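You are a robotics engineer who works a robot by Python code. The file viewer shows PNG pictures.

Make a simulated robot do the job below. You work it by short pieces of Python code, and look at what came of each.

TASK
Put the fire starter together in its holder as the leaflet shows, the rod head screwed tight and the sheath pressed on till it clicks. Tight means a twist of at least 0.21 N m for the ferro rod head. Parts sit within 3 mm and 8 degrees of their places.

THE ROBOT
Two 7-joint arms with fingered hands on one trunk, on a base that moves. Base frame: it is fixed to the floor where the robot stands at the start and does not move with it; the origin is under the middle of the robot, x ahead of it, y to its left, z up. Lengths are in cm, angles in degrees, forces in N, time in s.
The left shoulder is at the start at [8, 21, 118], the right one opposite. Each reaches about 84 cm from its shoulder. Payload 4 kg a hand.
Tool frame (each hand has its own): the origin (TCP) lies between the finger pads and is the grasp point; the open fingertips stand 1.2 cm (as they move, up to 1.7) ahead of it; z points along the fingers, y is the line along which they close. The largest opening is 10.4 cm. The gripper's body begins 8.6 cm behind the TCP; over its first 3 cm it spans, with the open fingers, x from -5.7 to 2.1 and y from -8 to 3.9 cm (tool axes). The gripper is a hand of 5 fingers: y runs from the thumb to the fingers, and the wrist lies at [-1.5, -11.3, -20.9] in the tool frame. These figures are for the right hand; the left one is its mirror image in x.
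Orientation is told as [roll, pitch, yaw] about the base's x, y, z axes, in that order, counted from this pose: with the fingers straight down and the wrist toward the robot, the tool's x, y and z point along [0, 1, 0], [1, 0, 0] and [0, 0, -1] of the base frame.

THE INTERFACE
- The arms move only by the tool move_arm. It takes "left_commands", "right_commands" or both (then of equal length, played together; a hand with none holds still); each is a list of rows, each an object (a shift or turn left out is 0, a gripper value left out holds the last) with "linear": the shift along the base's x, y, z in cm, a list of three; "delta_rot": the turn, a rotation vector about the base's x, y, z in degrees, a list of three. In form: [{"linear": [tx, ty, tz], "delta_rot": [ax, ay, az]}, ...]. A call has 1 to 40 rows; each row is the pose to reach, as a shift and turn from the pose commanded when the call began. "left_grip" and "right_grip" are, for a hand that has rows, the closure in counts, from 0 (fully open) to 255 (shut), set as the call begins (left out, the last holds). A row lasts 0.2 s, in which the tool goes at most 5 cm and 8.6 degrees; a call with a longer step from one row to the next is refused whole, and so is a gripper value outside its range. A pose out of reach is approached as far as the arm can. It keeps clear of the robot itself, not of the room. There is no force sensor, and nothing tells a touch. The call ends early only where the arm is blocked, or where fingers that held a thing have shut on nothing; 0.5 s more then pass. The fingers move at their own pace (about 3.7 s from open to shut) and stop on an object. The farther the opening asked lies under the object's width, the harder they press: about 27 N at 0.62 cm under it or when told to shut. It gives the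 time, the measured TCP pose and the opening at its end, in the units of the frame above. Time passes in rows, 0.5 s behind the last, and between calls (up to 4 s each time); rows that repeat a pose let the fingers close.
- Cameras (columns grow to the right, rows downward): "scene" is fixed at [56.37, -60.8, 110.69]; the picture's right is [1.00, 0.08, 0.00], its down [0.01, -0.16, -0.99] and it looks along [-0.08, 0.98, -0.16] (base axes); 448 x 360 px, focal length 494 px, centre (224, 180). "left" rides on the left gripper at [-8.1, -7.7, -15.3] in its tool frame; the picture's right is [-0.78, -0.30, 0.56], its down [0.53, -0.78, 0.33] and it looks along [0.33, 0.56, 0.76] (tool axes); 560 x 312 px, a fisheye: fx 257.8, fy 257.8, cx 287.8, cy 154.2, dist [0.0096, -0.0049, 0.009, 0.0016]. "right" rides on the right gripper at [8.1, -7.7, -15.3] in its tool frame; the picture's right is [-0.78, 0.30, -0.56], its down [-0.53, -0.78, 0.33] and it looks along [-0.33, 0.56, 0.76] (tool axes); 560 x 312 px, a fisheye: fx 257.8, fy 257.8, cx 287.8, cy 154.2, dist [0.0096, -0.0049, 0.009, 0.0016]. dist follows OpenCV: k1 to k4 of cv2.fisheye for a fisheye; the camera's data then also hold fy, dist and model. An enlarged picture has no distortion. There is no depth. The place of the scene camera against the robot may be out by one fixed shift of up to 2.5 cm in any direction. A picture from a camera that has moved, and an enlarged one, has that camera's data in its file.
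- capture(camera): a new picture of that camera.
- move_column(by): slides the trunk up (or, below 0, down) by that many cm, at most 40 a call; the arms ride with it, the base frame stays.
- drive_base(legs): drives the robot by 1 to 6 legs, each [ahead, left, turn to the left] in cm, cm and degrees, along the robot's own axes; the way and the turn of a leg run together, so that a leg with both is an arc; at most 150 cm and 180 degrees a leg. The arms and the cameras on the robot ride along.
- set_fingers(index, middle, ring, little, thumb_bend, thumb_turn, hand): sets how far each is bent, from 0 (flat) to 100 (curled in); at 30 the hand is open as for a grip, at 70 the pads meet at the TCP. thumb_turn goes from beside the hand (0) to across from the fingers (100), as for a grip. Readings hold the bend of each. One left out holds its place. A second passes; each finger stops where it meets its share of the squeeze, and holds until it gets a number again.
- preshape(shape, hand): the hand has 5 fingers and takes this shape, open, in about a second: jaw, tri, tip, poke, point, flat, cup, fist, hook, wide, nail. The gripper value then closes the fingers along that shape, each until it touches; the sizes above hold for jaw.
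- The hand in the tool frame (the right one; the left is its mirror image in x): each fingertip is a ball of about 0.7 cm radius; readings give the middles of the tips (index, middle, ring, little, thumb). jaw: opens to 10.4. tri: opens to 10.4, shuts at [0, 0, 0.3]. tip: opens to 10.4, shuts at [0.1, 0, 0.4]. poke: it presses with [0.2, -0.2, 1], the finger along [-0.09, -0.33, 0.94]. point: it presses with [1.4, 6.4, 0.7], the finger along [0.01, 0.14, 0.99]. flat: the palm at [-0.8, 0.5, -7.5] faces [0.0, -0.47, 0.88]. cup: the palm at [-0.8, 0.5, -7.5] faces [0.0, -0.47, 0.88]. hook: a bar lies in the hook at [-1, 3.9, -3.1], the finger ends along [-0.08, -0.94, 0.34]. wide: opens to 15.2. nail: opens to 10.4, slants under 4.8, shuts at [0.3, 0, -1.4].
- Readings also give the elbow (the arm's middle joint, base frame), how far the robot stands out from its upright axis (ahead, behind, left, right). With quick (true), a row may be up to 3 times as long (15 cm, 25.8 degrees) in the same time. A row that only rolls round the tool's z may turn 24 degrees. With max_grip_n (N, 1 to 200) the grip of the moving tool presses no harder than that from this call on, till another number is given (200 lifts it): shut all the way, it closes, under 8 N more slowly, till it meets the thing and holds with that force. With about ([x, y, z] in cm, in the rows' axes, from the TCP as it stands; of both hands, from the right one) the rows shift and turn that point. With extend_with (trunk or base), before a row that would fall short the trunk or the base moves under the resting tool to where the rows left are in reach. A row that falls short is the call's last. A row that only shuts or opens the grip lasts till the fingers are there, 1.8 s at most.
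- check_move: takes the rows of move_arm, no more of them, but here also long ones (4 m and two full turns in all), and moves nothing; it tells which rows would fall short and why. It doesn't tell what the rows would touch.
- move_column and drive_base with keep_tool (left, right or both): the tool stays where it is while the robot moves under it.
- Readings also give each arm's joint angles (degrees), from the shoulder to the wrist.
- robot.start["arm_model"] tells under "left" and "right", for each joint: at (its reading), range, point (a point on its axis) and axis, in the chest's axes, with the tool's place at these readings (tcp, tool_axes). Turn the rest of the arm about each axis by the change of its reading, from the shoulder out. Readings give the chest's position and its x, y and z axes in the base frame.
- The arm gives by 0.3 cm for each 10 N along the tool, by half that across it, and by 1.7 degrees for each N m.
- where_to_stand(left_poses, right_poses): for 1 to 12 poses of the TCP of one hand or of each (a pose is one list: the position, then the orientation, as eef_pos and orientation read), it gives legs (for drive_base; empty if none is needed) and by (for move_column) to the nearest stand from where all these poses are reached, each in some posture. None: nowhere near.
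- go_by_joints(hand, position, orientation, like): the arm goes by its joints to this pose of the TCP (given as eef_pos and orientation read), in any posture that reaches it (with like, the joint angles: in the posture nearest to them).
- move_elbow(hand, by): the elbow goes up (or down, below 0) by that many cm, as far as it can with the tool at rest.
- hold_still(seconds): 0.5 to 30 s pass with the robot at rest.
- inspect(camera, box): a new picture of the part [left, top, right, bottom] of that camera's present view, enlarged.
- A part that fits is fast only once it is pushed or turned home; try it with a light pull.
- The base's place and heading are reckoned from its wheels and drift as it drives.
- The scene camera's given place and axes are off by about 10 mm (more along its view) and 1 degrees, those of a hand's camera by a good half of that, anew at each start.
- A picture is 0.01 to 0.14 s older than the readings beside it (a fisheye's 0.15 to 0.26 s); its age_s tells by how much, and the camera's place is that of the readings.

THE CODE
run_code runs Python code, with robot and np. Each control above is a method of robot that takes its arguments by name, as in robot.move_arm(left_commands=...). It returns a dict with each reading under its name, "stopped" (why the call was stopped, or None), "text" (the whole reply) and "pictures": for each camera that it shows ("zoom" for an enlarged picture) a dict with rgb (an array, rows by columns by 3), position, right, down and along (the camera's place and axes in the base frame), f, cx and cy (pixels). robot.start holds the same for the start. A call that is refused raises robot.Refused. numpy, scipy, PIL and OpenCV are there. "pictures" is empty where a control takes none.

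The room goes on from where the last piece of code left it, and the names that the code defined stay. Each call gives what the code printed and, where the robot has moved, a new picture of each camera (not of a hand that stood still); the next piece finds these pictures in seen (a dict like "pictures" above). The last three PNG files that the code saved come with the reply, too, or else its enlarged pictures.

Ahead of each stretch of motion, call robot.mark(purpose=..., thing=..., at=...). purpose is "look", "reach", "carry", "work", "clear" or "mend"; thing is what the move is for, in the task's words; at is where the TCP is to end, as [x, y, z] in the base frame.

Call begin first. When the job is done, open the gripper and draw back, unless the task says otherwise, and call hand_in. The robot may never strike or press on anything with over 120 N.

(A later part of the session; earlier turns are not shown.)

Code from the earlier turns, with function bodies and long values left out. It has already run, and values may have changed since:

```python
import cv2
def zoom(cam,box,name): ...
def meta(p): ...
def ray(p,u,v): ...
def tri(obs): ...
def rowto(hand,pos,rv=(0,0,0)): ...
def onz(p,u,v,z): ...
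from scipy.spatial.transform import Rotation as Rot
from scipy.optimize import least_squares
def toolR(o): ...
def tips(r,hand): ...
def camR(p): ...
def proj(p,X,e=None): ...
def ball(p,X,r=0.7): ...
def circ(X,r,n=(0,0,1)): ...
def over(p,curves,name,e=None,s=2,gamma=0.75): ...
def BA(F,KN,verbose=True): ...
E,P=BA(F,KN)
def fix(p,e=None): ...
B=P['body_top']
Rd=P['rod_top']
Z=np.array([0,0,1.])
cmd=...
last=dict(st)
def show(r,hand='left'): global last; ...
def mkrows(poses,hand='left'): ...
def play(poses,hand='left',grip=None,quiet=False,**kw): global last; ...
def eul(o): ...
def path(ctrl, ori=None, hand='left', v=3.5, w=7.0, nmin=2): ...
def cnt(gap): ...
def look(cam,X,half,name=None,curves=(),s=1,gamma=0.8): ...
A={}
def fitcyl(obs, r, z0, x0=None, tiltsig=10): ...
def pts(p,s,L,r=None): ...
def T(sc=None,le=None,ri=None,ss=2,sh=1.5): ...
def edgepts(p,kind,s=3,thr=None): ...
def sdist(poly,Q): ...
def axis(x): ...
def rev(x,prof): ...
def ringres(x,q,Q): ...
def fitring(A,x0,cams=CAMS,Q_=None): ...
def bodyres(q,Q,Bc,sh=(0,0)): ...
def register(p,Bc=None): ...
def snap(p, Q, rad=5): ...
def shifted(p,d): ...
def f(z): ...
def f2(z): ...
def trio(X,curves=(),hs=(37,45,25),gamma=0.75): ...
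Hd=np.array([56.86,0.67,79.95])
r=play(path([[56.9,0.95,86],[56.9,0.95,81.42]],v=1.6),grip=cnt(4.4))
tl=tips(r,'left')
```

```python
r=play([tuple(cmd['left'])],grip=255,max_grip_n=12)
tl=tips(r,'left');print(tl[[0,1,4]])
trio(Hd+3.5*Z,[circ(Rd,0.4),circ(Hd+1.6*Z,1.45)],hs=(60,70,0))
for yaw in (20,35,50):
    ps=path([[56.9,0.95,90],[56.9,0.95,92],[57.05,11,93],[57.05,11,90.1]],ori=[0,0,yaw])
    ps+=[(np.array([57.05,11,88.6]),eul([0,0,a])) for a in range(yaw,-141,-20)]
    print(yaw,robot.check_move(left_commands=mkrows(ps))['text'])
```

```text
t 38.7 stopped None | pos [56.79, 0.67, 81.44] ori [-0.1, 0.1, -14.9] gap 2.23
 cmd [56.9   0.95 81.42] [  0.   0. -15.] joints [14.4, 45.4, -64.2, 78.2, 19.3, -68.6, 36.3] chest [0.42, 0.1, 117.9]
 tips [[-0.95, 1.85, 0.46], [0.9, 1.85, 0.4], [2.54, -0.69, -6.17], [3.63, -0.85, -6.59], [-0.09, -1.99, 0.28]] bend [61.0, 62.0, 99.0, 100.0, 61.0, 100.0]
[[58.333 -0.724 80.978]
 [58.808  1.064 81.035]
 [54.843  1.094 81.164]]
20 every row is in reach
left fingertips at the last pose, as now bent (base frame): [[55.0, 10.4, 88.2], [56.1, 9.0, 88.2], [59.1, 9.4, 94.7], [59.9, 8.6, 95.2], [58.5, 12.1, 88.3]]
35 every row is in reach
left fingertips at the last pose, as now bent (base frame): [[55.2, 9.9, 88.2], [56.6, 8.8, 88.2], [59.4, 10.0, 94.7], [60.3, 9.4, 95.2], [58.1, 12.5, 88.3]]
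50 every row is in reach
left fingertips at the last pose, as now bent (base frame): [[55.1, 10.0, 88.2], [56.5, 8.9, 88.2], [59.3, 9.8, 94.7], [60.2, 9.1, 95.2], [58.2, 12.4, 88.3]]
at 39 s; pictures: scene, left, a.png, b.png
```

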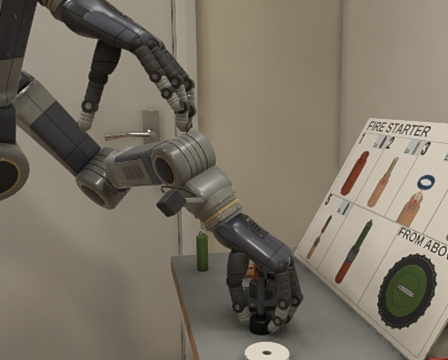

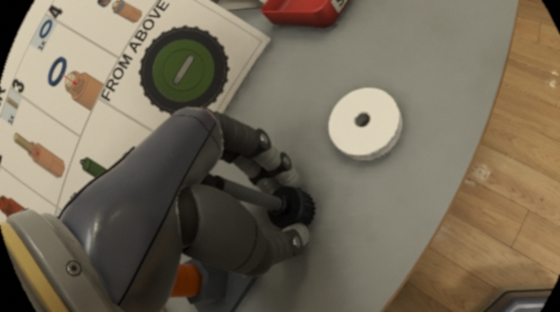

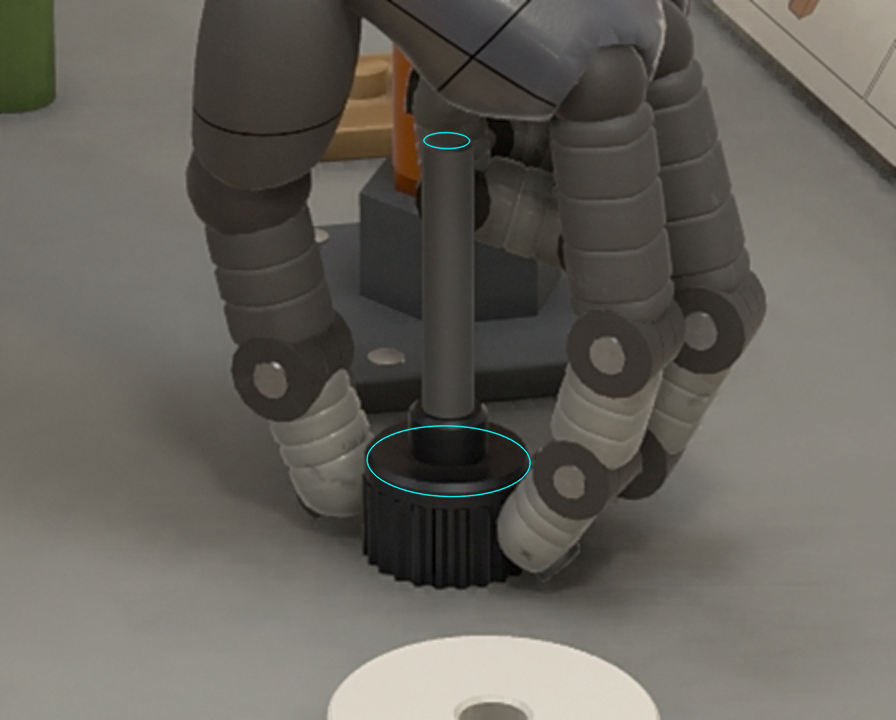

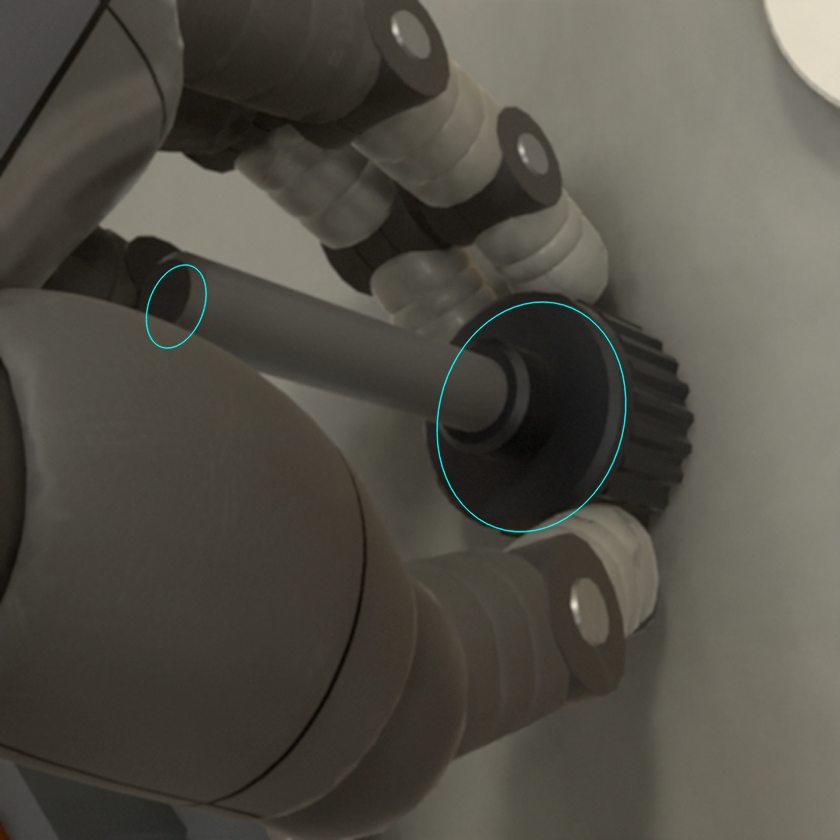

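```python
robot.mark(purpose='carry',thing='ferro rod head',at=[57.0,10.8,88.9])
h=np.array([57.05,10.85,90.0])
ps=path([[56.9,0.95,89],[56.9,2.5,92],[*h[:2],92.5],h],v=1.9)
n=len(ps);k0=5
ps2=[]
for k,(p,_) in enumerate(ps):
    u=np.clip((k+1-k0)/(n-k0),0,1);u=3*u*u-2*u**3
    ps2.append((p,eul([0,0,-15+45*u])))
print(np.array([np.r_[p,R.as_euler('xyz',degrees=True)[2],p+R.apply([-11.3,1.5,20.9])] for p,R in ps2]))
```

```text
[[ 56.9     0.951  81.674 -15.     46.373   5.324 102.574]
 [ 56.9     0.961  82.386 -15.     46.373   5.334 103.286]
 [ 56.9     1.006  83.478 -15.     46.373   5.38  104.378]
 [ 56.901   1.141  84.869 -15.     46.374   5.515 105.769]
 [ 56.904   1.462  86.463 -15.     46.377   5.835 107.363]
 [ 56.912   2.115  88.114 -13.457  46.271   6.204 109.014]
 [ 56.926   3.23   89.589  -9.321  46.019   6.54  110.489]
 [ 56.949   4.744  90.65   -3.333  45.755   6.898 111.55 ]
 [ 56.975   6.419  91.236   3.765  45.601   7.174 112.136]
 [ 57.001   8.033  91.417  11.235  45.626   7.302 112.317]
 [ 57.025   9.419  91.264  18.333  45.827   7.288 112.164]
 [ 57.042  10.409  90.82   24.321  46.127   7.122 111.72 ]
 [ 57.049  10.816  90.251  28.457  46.4     6.751 111.151]
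 [ 57.05   10.85   90.     30.     46.514   6.499 110.9  ]]
at 39 s; pictures: none, as the robot has not moved
```

```python
r=play(ps2)
trio(B+1*Z,[circ(B-0.9*Z,1.48),circ(B+0.8*Z,1.5),circ(B+2.4*Z,1.45)],hs=(37,55,25),gamma=0.6)
```

```text
t 41.8 stopped None | pos [57.06, 10.64, 90.12] ori [0.0, 0.1, 29.9] gap 2.19
 cmd [57.05 10.85 90.  ] [ 0.  0. 30.] joints [14.1, 52.0, -57.2, 85.2, 8.2, -101.9, 69.2] chest [0.43, 0.11, 117.9]
 tips [[-0.95, 1.85, 0.46], [0.9, 1.85, 0.4], [2.56, -0.41, -6.58], [3.71, -0.59, -6.97], [-0.09, -1.99, 0.28]] bend [61.0, 62.0, 100.0, 100.0, 61.0, 100.0]
at 42 s; pictures: scene, left, a.png, b.png, c.png
```

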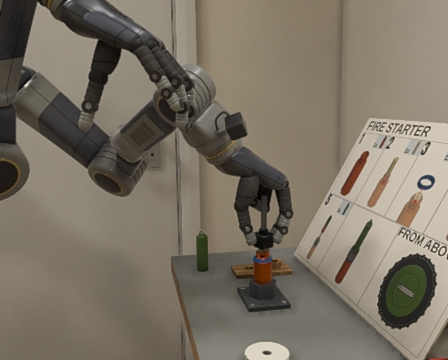

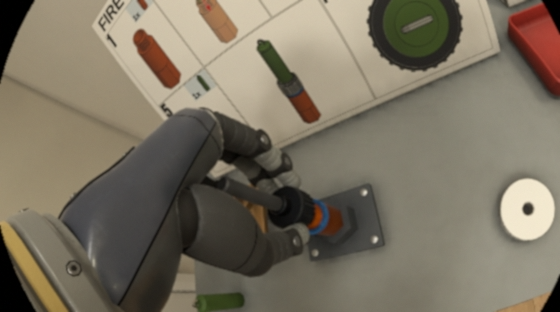

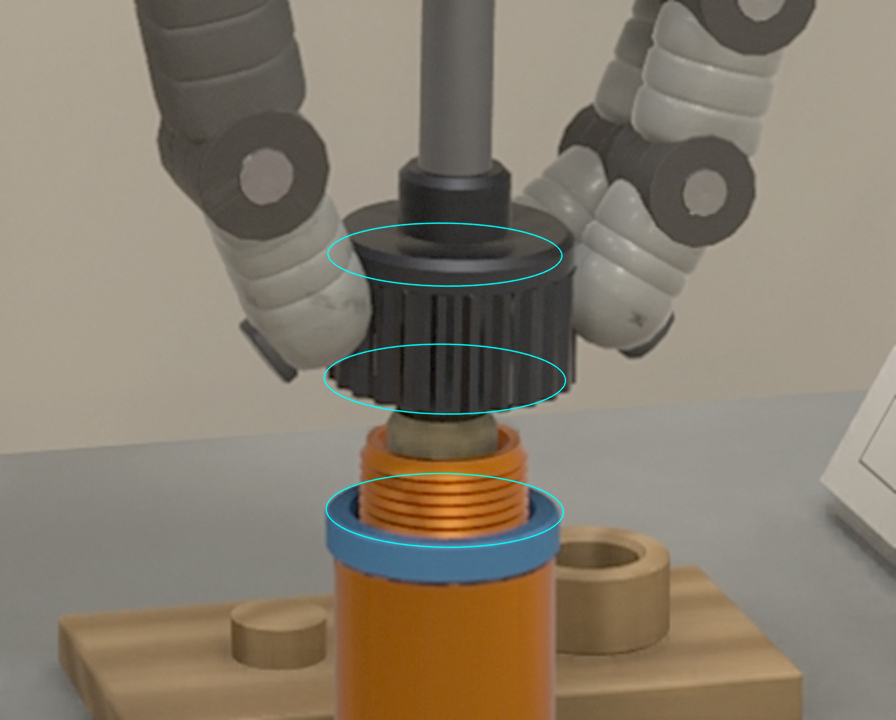

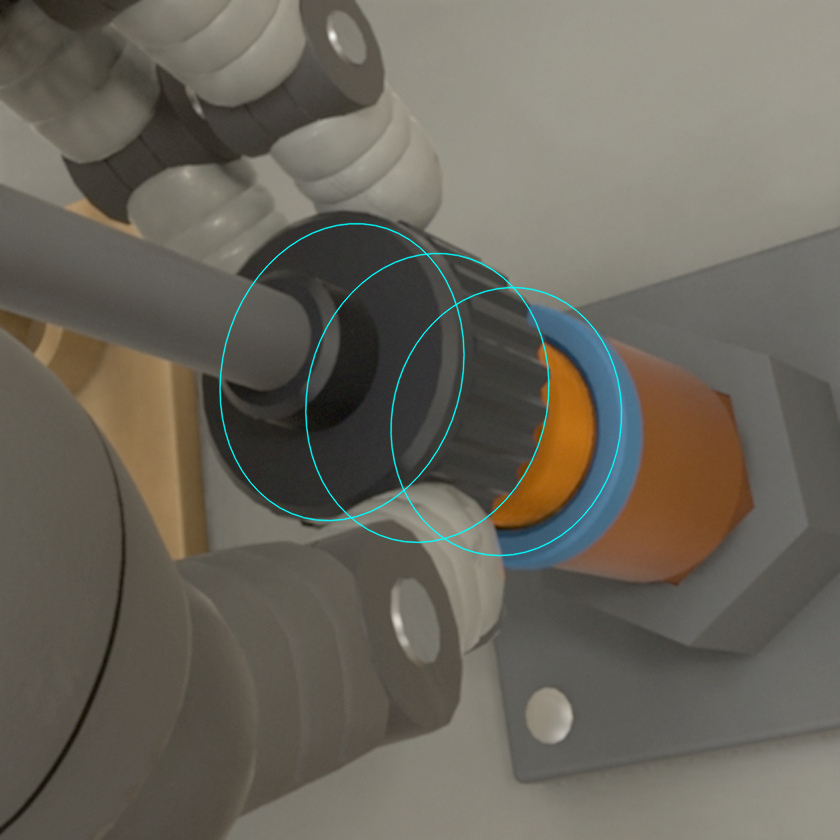

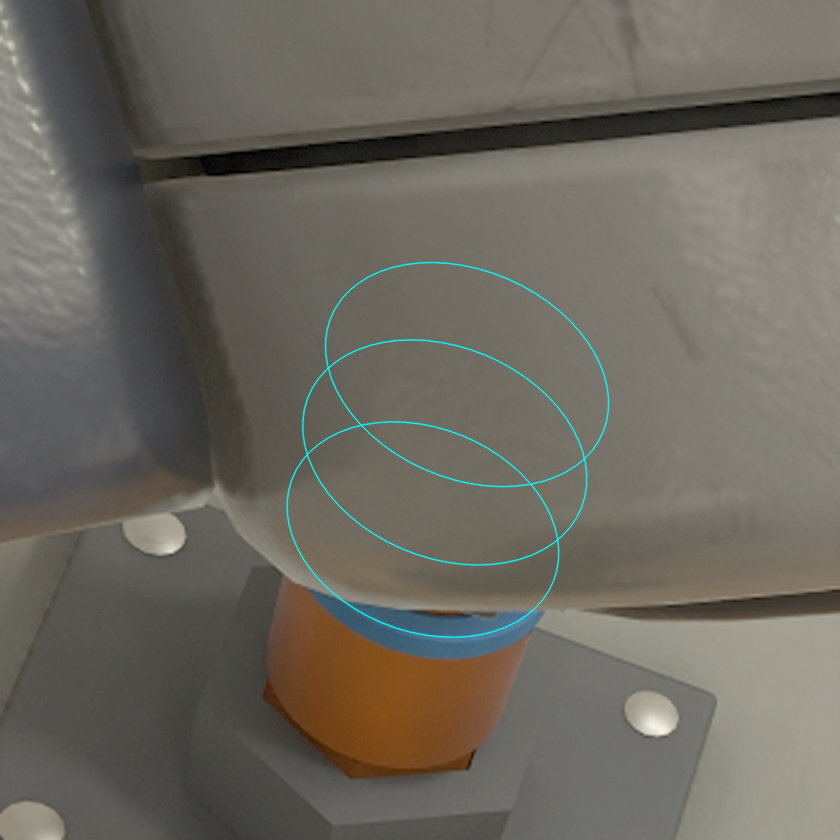

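```python
def headres(x,q,Q):
    a=sdist(proj(q,np.concatenate(rev(x,[(x[5],0),(x[5],1.53),(x[5]-0.12,1.65)]))),Q)
    b=sdist(proj(q,np.concatenate(rev(x,[(0.7,1.65),(0.7,2.38),(0.6,2.48)]))),Q)
    c=sdist(proj(q,np.concatenate(rev(x,[(0.45,2.4),(0.45,7.47),(0.35,7.57)]))),Q)
    D=np.array([a,b,c]);return D[abs(D).argmin(0),np.arange(len(Q))]
def rivets(p,names=('rivet_nr','rivet_nl','rivet_fr','rivet_fl')):
    q=fix(p);g=p['rgb'].astype(float).mean(2);out={}
    for k in names:
        u,v=proj(q,P[k])[0];R=np.ptp(proj(q,circ(P[k],0.35)),axis=0).max()
        if not(R<u<g.shape[1]-R and R<v<g.shape[0]-R):continue
        u0,v0=int(u-R),int(v-R);w=g[v0:int(v+R),u0:int(u+R)];bg=np.median(w)
        m=(w>bg+0.25*(np.percentile(w,95)-bg)).astype(np.uint8)
        n,lab,stt,cen=cv2.connectedComponentsWithStats(m)
        if n<2: continue
        j=1+stt[1:,4].argmax();x0,y0,ww,hh,ar=stt[j]
        if x0==0 or y0==0 or x0+ww>=w.shape[1] or y0+hh>=w.shape[0] or ar<0.25*R*R: continue
        out[k]=cen[j]+[u0+.5,v0+.5]
    return out
def camshift(p):
    rv=rivets(p)
    s=least_squares(lambda d:np.concatenate([proj(shifted(p,d),P[k])[0]-uv for k,uv in rv.items()]+[d/0.15]),np.zeros(3))
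    print('shift',s.x,list(rv),s.fun[:-3]);return s.x
W=look('left',B-6*Z,55,'c.png');d=camshift(W)
HQ={'left':snap(A['left'],np.array([(203,400),(215,455),(250,497),(290,518),(250,255),(290,224),(340,211),(380,215),(20,192),(150,242),(230,272),(20,312),(130,348),(190,367),(378,350),(360,398),(320,427),(365,310)])/1.5,3),
'scene':snap(A['scene'],np.array([(370,206),(390,201),(520,205),(555,217),(400,190),(511,190),(422,10),(495,10),(419,150),(492,150),(455,247),(410,162),(500,163)])/2,2)}
BQl=snap(A['left'],np.array([(640,350),(690,374),(580,573),(640,580)])/1.5,3)
print(bodyres(shifted(A['left'],d),BQl,B))
def fh(x): return np.r_[headres(x,shifted(A['left'],d),HQ['left']),headres(x,shifted(A['scene'],[0,0,-0.02]),HQ['scene'])]
s=least_squares(fh,[57.1,10.75,88.55,0,0,1.5],loss='soft_l1');print(s.x,B,s.fun);x=s.x
pr=[(1.55,0),(x[5],1.53),(0.7,1.65),(0.7,2.38)]
over(shifted(A['left'],d),rev(x,pr)+[circ(B-0.9*Z,1.48),circ(B-4.3*Z,1.38)],'b.png',s=1.5,gamma=.6);over(fix(A['scene']),rev(x,pr)+[circ(B-4.3*Z,1.38)],'a.png',gamma=.6)
```

```text
shift [0.064 0.103 0.071] ['rivet_nr', 'rivet_nl', 'rivet_fr'] [-2.765  3.065 -2.108 -3.853  4.97   0.299]
[-3.251 -3.899  2.727  2.022]
[57.102 11.031 88.692  0.897 -2.2    1.522] [57.008 10.752 87.709] [-1.586 -1.959  0.241  0.498  0.048  0.472  0.345 -0.293  0.375 -0.005  0.434  0.4   -0.37   0.583 -0.78  -0.751  0.303 -0.072  0.399  0.41   0.247
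  0.302  0.015 -0.371 -0.116  0.103  0.299 -0.137  1.977 -0.084 -0.506]
at 42 s; pictures: c.png, b.png, a.png
```

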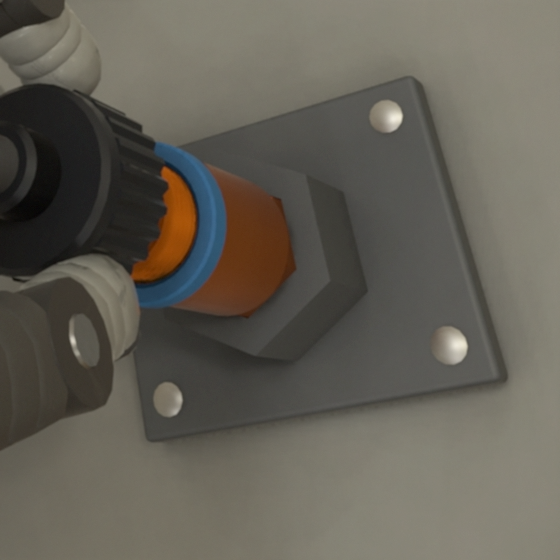

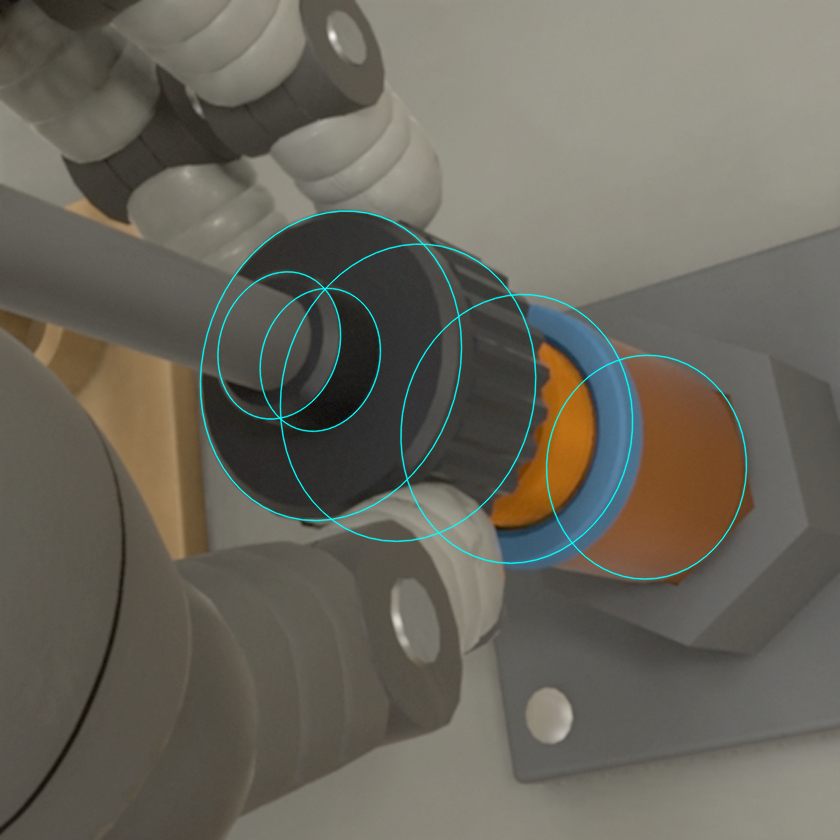

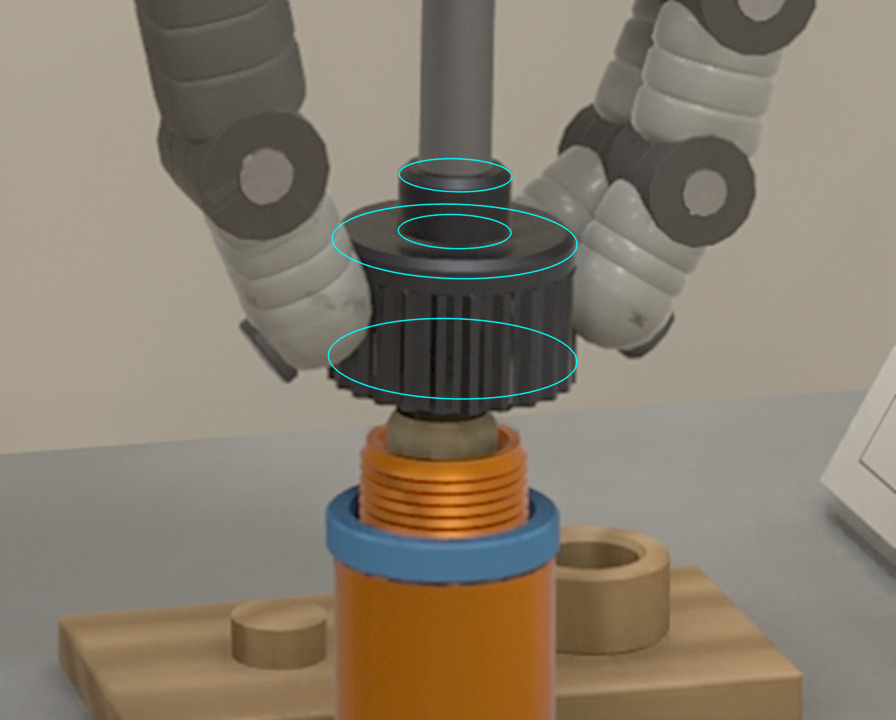

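```python
def moved(p,z,piv):
    q=fix(p);R=Rot.from_rotvec(np.radians(z[3:6]))
    q['position']=piv+R.apply(q['position']-piv)+z[:3]
    for k in('right','down','along'):q[k]=R.apply(q[k])
    return q
def headres(x,q,Q):
    H=x[6]
    a=sdist(proj(q,np.concatenate(rev(x,[(x[5],0),(x[5],H-0.12),(x[5]-0.12,H)]))),Q)
    b=sdist(proj(q,np.concatenate(rev(x,[(0.7,H),(0.7,H+0.73),(0.6,H+0.83)]))),Q)
    c=sdist(proj(q,np.concatenate(rev(x,[(0.45,2.4),(0.45,7.6),(0.35,7.7)]))),Q)
    D=np.array([a,b,c]);return D[abs(D).argmin(0),np.arange(len(Q))]
piv=np.array(last['left_eef_pos'])
rv=rivets(W);print(rv)
RQ={c:snap(A[c],edgepts(A[c],'blue'),2) for c in ['scene','left']}
ringL=snap(A['left'],np.array([(560,313),(600,332),(630,372),(642,420),(636,475),(605,530),(560,562),(520,568)])/1.5,3)
ringS=snap(A['scene'],np.array([(327,525),(560,525),(350,570),(400,582),(445,584),(500,579),(540,567),(345,492),(545,492)])/2,2)
botL=np.array([(549,383),(548,415),(537,452),(547,355),(515,490)])/1.5
botS=np.array([(440,417),(470,417),(405,412),(525,408),(553,399),(358,397)])/2
qs=shifted(A['scene'],[0,0,-0.02])
def fall(z):
    x=z[:7];c=z[7:13];rg=np.r_[z[13:16],0,0,1.47,1.1,0.51]
    ql=moved(A['left'],c,piv);qw=moved(W,c,piv)
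    xb=x.copy();xb[5]=1.56
    return np.concatenate([headres(x,ql,HQ['left']),headres(x,qs,HQ['scene']),headres(xb,ql,botL),headres(xb,qs,botS),bodyres(ql,BQl,B),ringres(rg,ql,ringL),ringres(rg,qs,ringS)]+[proj(qw,P[k])[0]-uv for k,uv in rv.items()]+[c[:3]/0.15,c[3:]/0.7,(z[13:15]-B[:2])/0.03])
s=least_squares(fall,np.r_[57.1,10.8,88.5,0,0,1.5,1.8,np.zeros(6),B[:2],86.3],loss='soft_l1');print(s.x,B,s.fun,np.sqrt(np.diag(np.linalg.inv(s.jac.T@s.jac))),sep='\n')
```

```text
{'rivet_nr': array([452.509, 346.034]), 'rivet_nl': array([168.003, 399.75 ]), 'rivet_fr': array([386.947, 115.97 ])}
[57.104 10.864 88.505  0.838 -1.905  1.519  1.891  0.074 -0.011  0.057  0.592 -0.237 -1.434 56.978 10.746 86.296]
[57.008 10.752 87.709]
[-0.882 -1.551  0.111  0.15   0.759  0.917  0.325 -0.546  0.462 -0.001  0.386  0.469 -0.4    0.498 -0.749 -0.699  0.103 -0.242  0.286  0.32   0.052
 -0.013  0.033 -0.514 -0.169  0.081  0.318 -0.236  2.461 -0.388 -0.939 -0.445  0.693  0.553 -0.083  0.185  0.927  0.643  0.281 -1.007 -1.389 -1.119
 -0.552 -1.087  0.395 -0.03  -1.133 -0.717 -0.279  0.498  0.703  0.331 -0.316 -0.612 -0.528 -0.306  0.249 -0.204 -0.431  0.265  0.408  0.27   0.62
 -2.395  0.804  0.065  1.958  0.348 -0.346  0.495 -0.073  0.381  0.846 -0.339 -2.048 -0.975 -0.186]
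[0.011 0.045 0.025 0.176 0.493 0.011 0.018 0.013 0.046 0.061 0.263 0.108 0.277 0.01  0.028 0.015]
at 42 s; pictures: none, as the robot has not moved
```

```python
Rc=Rot.from_rotvec([-1.4,-0.8,0],degrees=True)
R30=Rc*eul([0,0,30])
A0=dict(A)
r=play(path([[56.94,10.80,89.8],[56.94,10.80,89.1]],ori=R30,v=0.4))
trio(B+1*Z,[circ(B-0.9*Z,1.48),circ(B-0.1*Z,1.55),circ(B+2.5*Z,0.7)],hs=(37,55,0),gamma=0.6)
```

```text
t 42.9 stopped None | pos [56.74, 10.67, 89.24] ori [-1.6, 0.0, 30.1] gap 2.17
 cmd [56.94 10.8  89.1 ] [-1.612  0.007 30.   ] joints [15.2, 50.0, -57.6, 86.4, 7.2, -100.0, 69.9] chest [0.42, 0.12, 117.9]
 tips [[-0.95, 1.85, 0.46], [0.9, 1.85, 0.4], [2.56, -0.41, -6.58], [3.71, -0.59, -6.97], [0.13, -1.98, 0.35]] bend [61.0, 62.0, 100.0, 100.0, 62.0, 100.0]
at 43 s; pictures: scene, left, a.png, b.png
```

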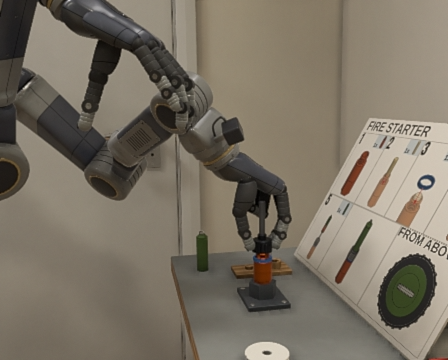

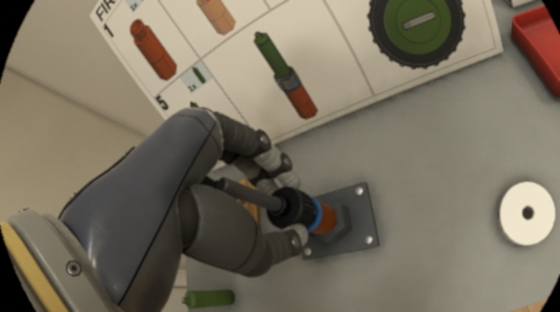

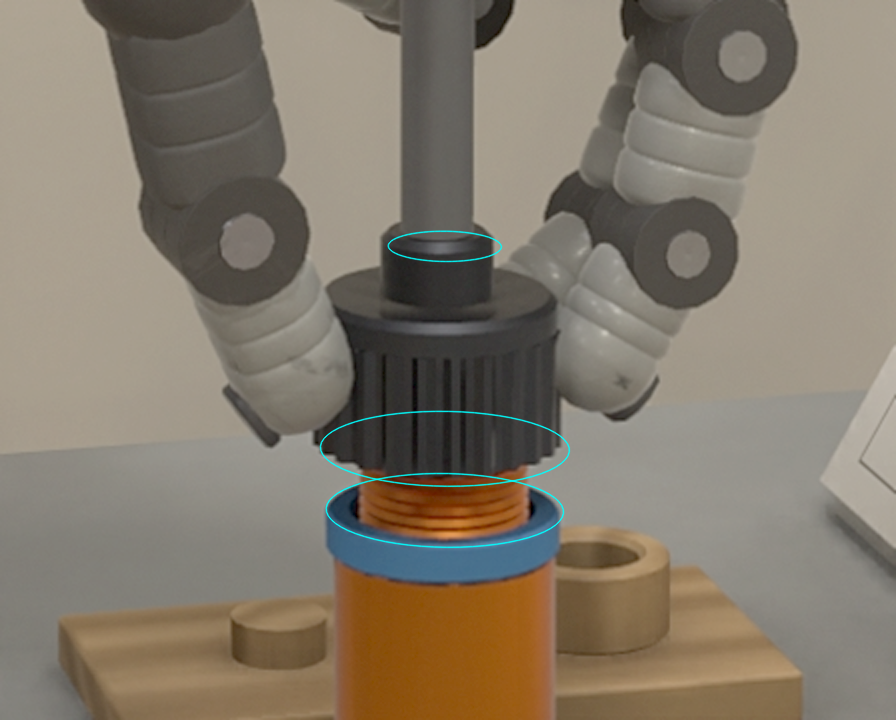

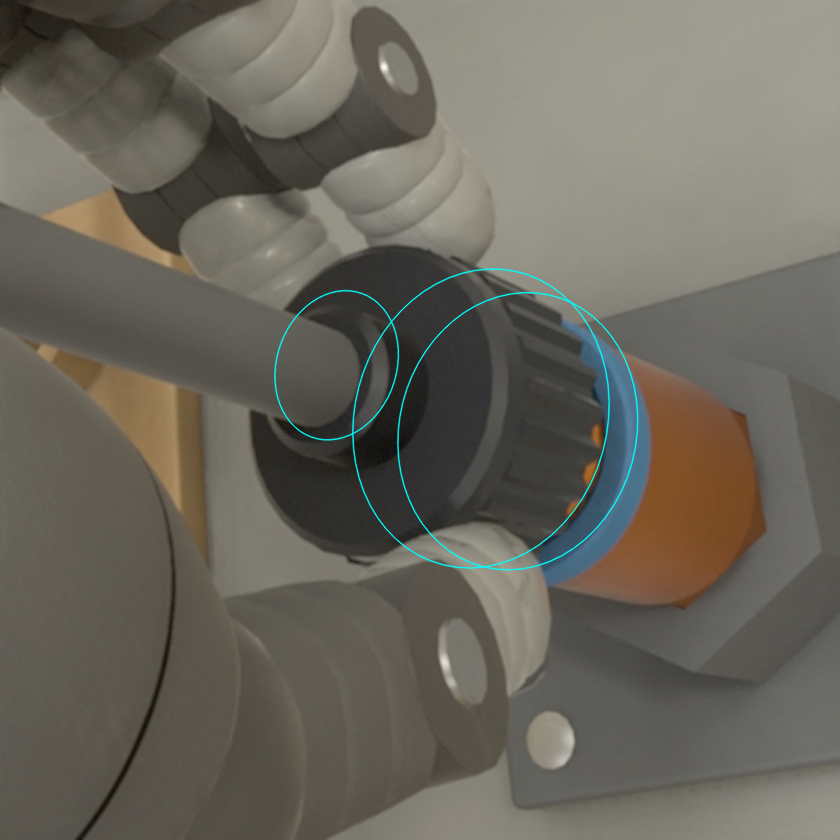

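```python
off=np.array([A['left']['cx']-A0['left']['cx'],A['left']['cy']-A0['left']['cy']]);print(off,A['left']['f'],A0['left']['f'])
W=look('left',B-6*Z,55);rv=rivets(W);piv=np.array(last['left_eef_pos'])
HQ['left']=snap(A['left'],HQ['left']+off,3);botL=botL+off
HQ['scene']=snap(A['scene'],np.array([(352,272),(372,268),(503,270),(538,281),(382,260),(493,260),(402,20),(474,20),(401,210),(473,210),(392,227),(482,227)])/2,2)
botS=botS+np.array([-15,61])/2
BQl=snap(A['left'],np.array([(650,366),(700,390),(590,597),(650,603)])/1.5,3)
ringL=snap(A['left'],np.array([(585,332),(615,356),(642,400),(650,440),(642,500),(612,552),(570,581)])/1.5,3)
ringS=snap(A['scene'],ringS,1)
s=least_squares(fall,np.r_[56.92,10.8,87.7,0,0,1.5,1.89,np.zeros(6),B[:2],86.3],loss='soft_l1');print(s.x,B,s.fun,np.sqrt(np.diag(np.linalg.inv(s.jac.T@s.jac))),sep='\n')
```

```text
[36.4 19.1] 1216.4 1202.3
[56.969 10.683 87.764 -0.404 -0.883  1.462  1.875  0.085 -0.052 -0.029  0.827 -0.485 -0.634 56.949 10.752 86.292]
[57.008 10.752 87.709]
[-0.092 -0.837  0.407 -1.998  0.378  0.178  0.082  0.488 -0.067 -0.274  0.913 -0.356 -0.961  0.087 -1.108  0.297  1.334 -0.642  0.549 -0.102 -0.787
 -0.915  1.271 -1.699  0.619  0.4    1.253 -1.448 -0.353  2.8   -0.108  0.742  0.138  0.52  -0.858  1.082  0.94   0.216 -0.613 -1.231 -1.252 -1.332
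 -1.212  0.554 -0.427 -1.696 -1.481 -0.255  0.322  0.747  0.58   0.205 -1.696  0.88  -0.287 -0.43  -0.489  0.407  0.708 -0.227  1.342 -1.214  0.68
 -0.009  5.459 -0.089  0.257  0.567 -0.346 -0.195  1.181 -0.693 -0.906 -1.956 -0.003]
[0.014 0.041 0.024 0.189 0.516 0.013 0.019 0.014 0.043 0.059 0.262 0.132 0.275 0.013 0.028 0.016]
at 43 s; pictures: 193_zoom.png
```

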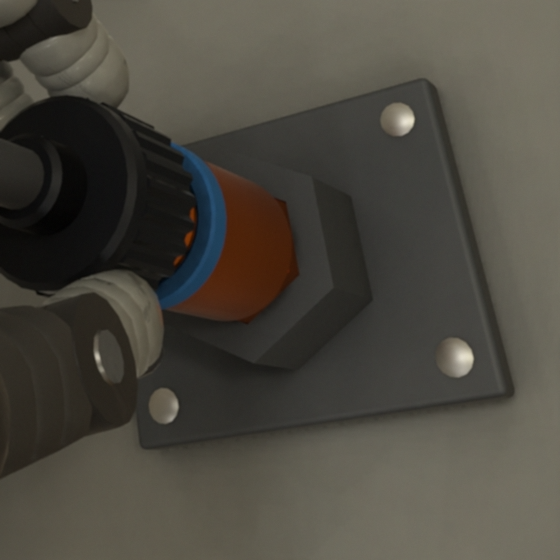

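```python
r=play(path([[57.0,10.82,89.0],[57.0,10.82,88.55]],v=0.3))
trio(B+1*Z,[],hs=(37,55,0),gamma=0.6)
```

```text
t 43.7 stopped None | pos [56.91, 10.73, 88.86] ori [-1.7, -0.2, 30.1] gap 2.19
 cmd [57.   10.82 88.55] [-1.612  0.007 30.   ] joints [15.2, 49.5, -57.7, 86.0, 6.7, -99.3, 70.1] chest [0.38, 0.14, 117.91]
 tips [[-0.95, 1.85, 0.46], [0.9, 1.85, 0.4], [2.56, -0.41, -6.58], [3.71, -0.59, -6.97], [0.13, -1.98, 0.35]] bend [61.0, 62.0, 100.0, 100.0, 62.0, 100.0]
at 44 s; pictures: scene, left, a.png, b.png
```

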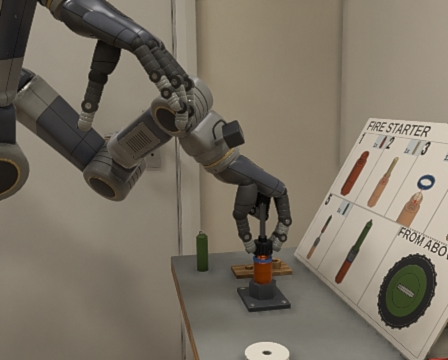

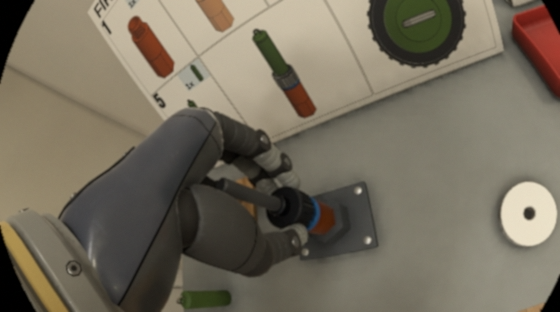

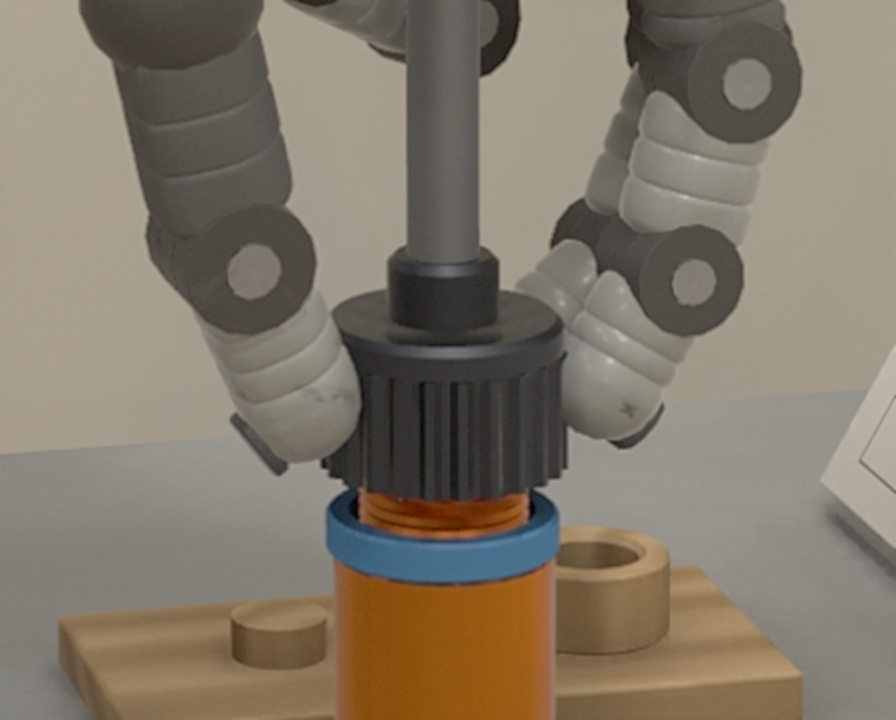

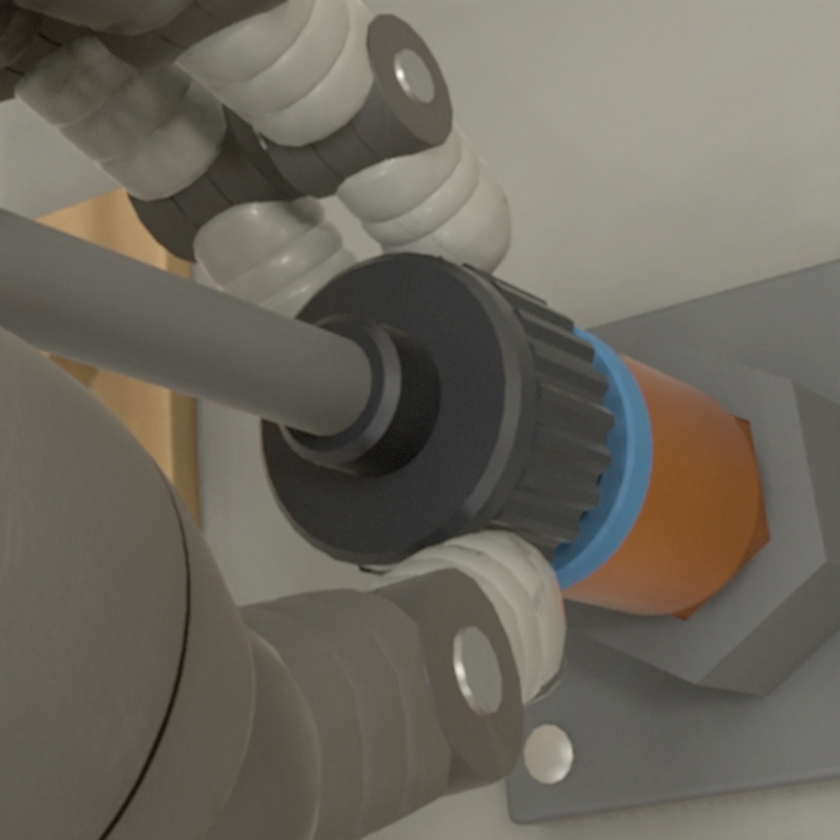

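```python
robot.mark(purpose='work',thing='ferro rod head',at=[57.0,10.8,88.3])
SA=[A['scene']]
def turn(dyaw,dz,ax,step=8.0,dxy=(0,0)):
    p0,R0=cmd['left'];n=int(np.ceil(abs(dyaw)/step));c=np.array([ax[0],ax[1],p0[2]]);out=[]
    for k in range(1,n+1):
        u=k/n;Rz=eul([0,0,dyaw*u]);out.append((c+Rz.apply(p0-c)+np.array([dxy[0],dxy[1],dz])*u,Rz*R0))
    return out
AX=np.array([57.09,10.90])
r=play(turn(-72,-0.06,AX))
trio(B+1*Z,[],hs=(37,55,0),gamma=0.6);SA.append(A['scene'])
```

```text
t 45.9 stopped None | pos [56.92, 10.61, 88.9] ori [-1.8, -0.1, -41.7] gap 2.25
 cmd [56.986 10.961 88.49 ] [ -1.612   0.007 -42.   ] joints [34.3, 53.0, -60.7, 82.6, 55.1, -71.8, -10.1] chest [0.39, 0.14, 117.99]
 tips [[-0.95, 1.85, 0.46], [0.87, 1.67, 0.31], [2.56, -0.41, -6.58], [3.71, -0.59, -6.97], [0.03, -1.99, 0.32]] bend [61.0, 63.0, 100.0, 100.0, 61.0, 100.0]
at 46 s; pictures: scene, left, a.png, b.png
```

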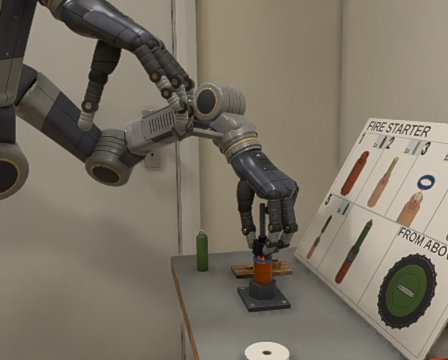

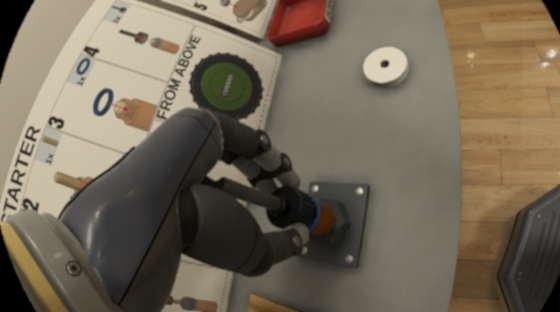

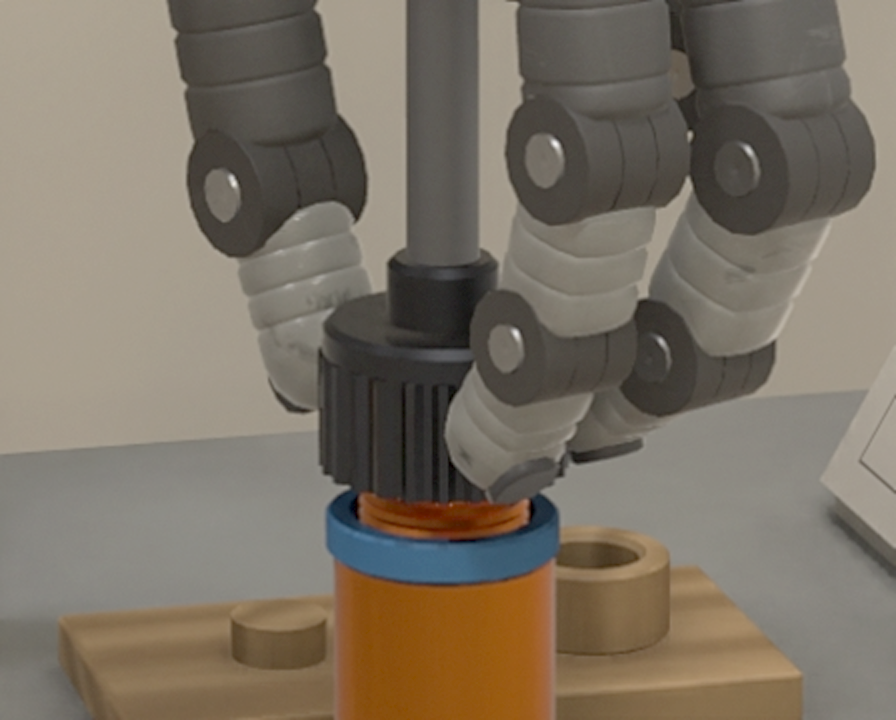

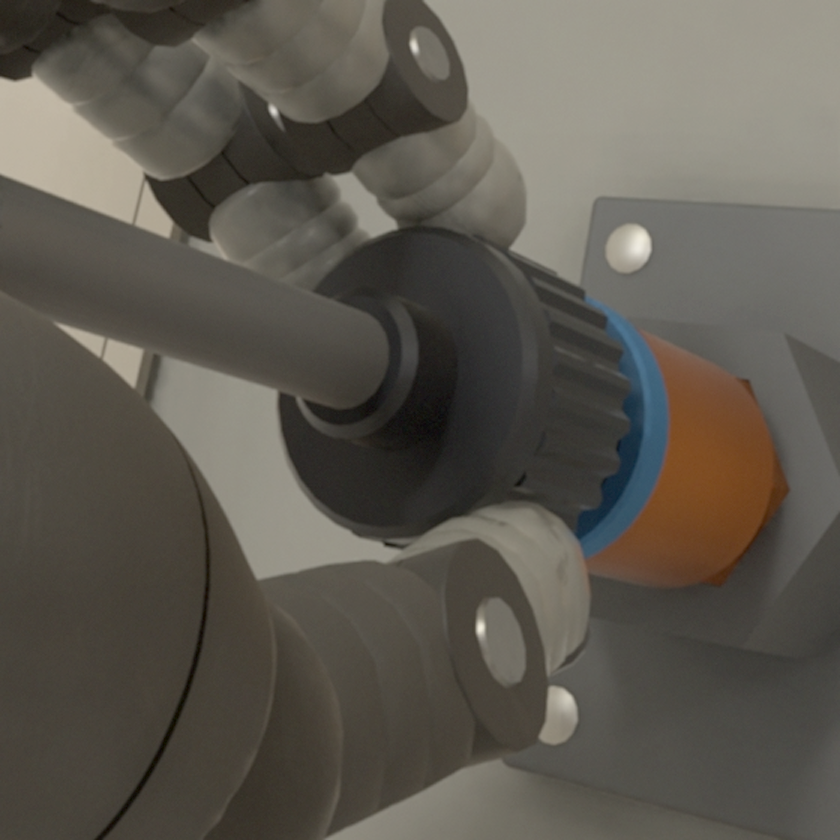

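```python
r=play(turn(-88,-0.02,AX,dxy=(0,-0.08)))
trio(B+1*Z,[],hs=(37,55,25),gamma=0.6);SA.append(A['scene'])
def track(p0,p1,box,rad=(4,30)):
    u0,v0,u1,v1=box;s=6
    g=lambda p:cv2.resize(cv2.cvtColor(p['rgb'],cv2.COLOR_RGB2GRAY),None,fx=s,fy=s,interpolation=cv2.INTER_CUBIC).astype(np.float32)
    a=g(p0)[v0*s:v1*s,u0*s:u1*s];b=g(p1)[(v0-5)*s:(v1+rad[1])*s,(u0-rad[0])*s:(u1+rad[0])*s]
    m=cv2.matchTemplate(b,a,cv2.TM_CCOEFF_NORMED);j,i=np.unravel_index(m.argmax(),m.shape)
    return np.array([(i/s-rad[0])*0.025,(j/s-5)*0.0255,m.max()])
for p in SA[1:]: print(track(SA[0],p,(188,115,215,145)),track(SA[0],p,(228,115,252,138)),track(SA[0],p,(160,270,285,300)))
```

```text
t 48.5 stopped None | pos [56.93, 10.71, 88.75] ori [-1.7, -0.2, -129.8] gap 2.25
 cmd [57.147 10.926 88.47 ] [  -1.612    0.007 -130.   ] joints [5.4, 76.4, -57.4, 19.8, 87.6, -106.0, -114.1] chest [0.26, 0.03, 117.99]
 tips [[-0.95, 1.85, 0.46], [0.79, 1.76, 0.37], [2.56, -0.41, -6.58], [3.71, -0.59, -6.97], [-0.09, -2.04, 0.31]] bend [61.0, 62.0, 100.0, 100.0, 60.0, 100.0]
[-0.004  0.03   0.994] [-0.017  0.03   0.964] [0.    0.004 0.813]
[0.004 0.064 0.992] [-0.004  0.055  0.953] [0.    0.    0.854]
at 48 s; pictures: scene, left, a.png, b.png, c.png
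```

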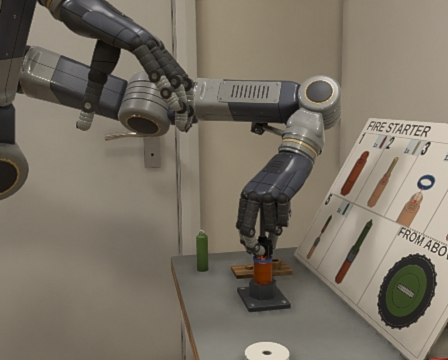

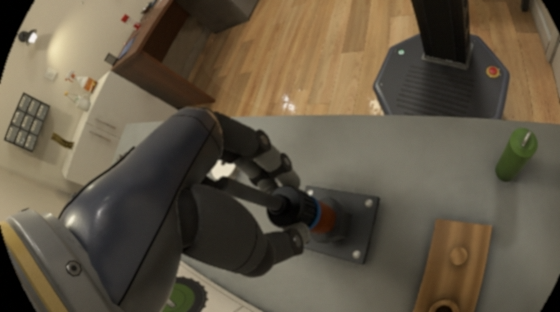

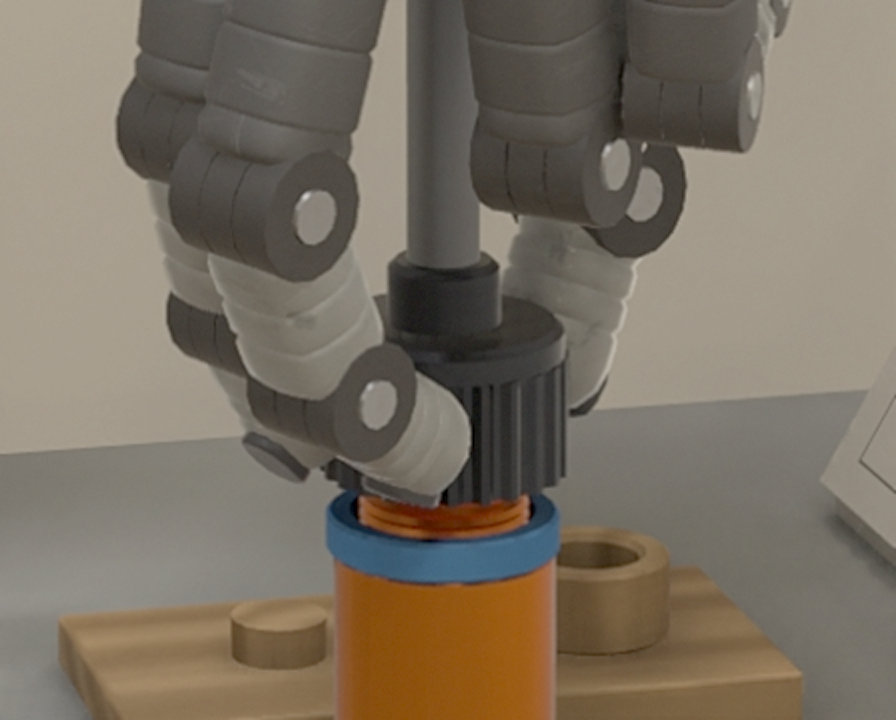

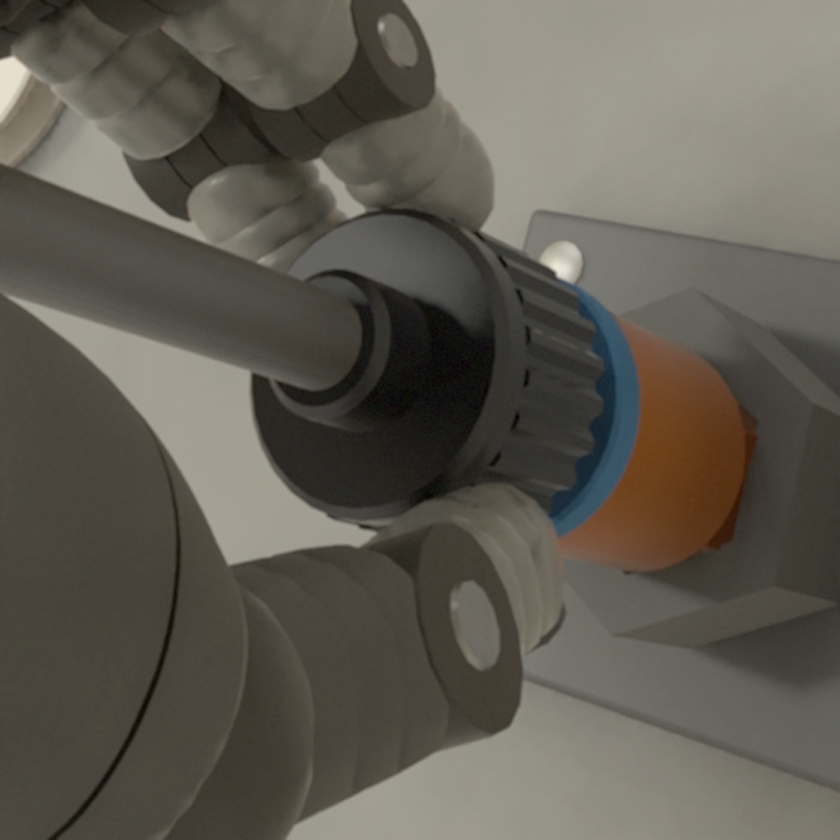

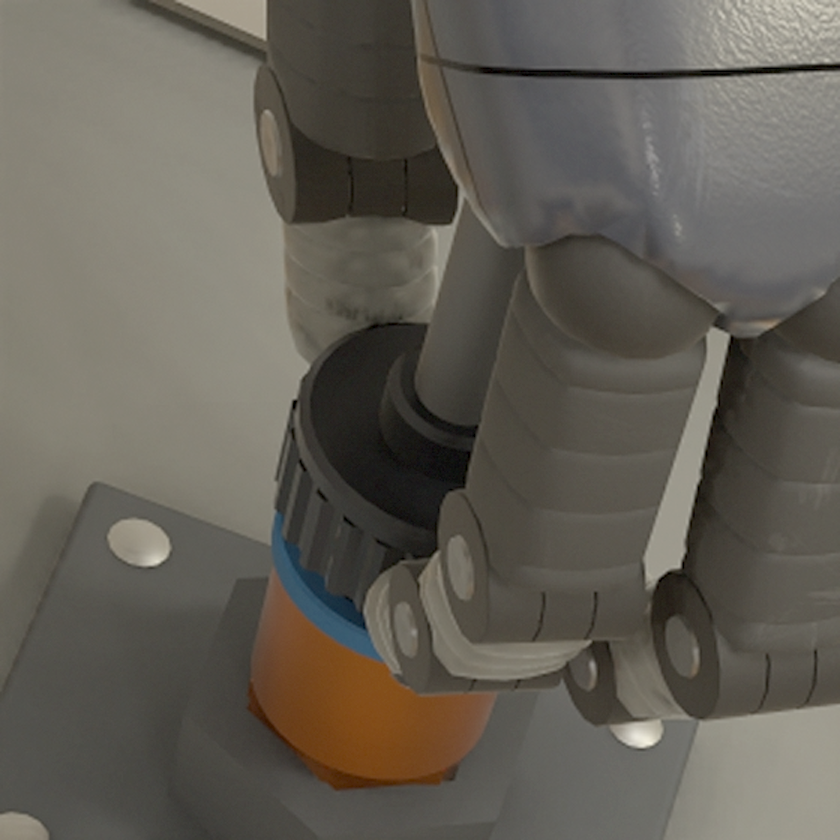

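```python
CX=np.array([57.07,10.86])
def sweep(y0,y1,z0,z1,vmax,off=0.1):
    # turn about the body's axis with short ramps at both ends
    n=int(np.ceil(abs(y1-y0)/vmax))+2
    w=np.ones(n);w[[0,-1]]=0.33;w[[1,-2]]=0.67
    u=np.cumsum(w)/w.sum();out=[]
    for a in u:
        R=eul([0,0,y0+(y1-y0)*a])
        out.append((np.r_[CX,z0+(z1-z0)*a]-R.apply([off,0,0]),R))
    return out
def brief(r,tag=''): print(tag,'t',r['t'],r['stopped'],r['left_eef_pos'],r['left_orientation'],r['left_finger_gap'],'cmd',cmd['left'][0],[r['left_fingertips'][i] for i in (0,1,4)])
zc=88.6
robot.mark(purpose='work',thing='ferro rod head',at=[57.0,10.8,88.2])
r=play([tuple(cmd['left'])],grip=cnt(3.7),quiet=True);brief(r,'open')
try:
    r=play(sweep(-130,35,zc,zc,18),quiet=True);brief(r,'back')
except robot.Refused as e: print(e)
trio(B+1*Z,[],hs=(37,55,0),gamma=0.6);print(track(SA[0],A['scene'],(188,115,215,145)))
```

```text
open t 50.6 None [57.09, 10.75, 88.56] [-1.5, 0.2, -130.0] 3.68 cmd [57.147 10.926 88.47 ] [[-0.91, 2.52, 0.45], [0.8, 2.62, 0.38], [-0.01, -2.75, 0.25]]
back t 54.0 None [56.87, 10.59, 88.63] [-0.2, 0.0, 34.9] 3.68 cmd [56.988 10.803 88.6  ] [[-0.91, 2.52, 0.45], [0.8, 2.62, 0.38], [-0.01, -2.75, 0.25]]
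[-0.004  0.055  0.997]
at 54 s; pictures: scene, left, a.png, b.png
```

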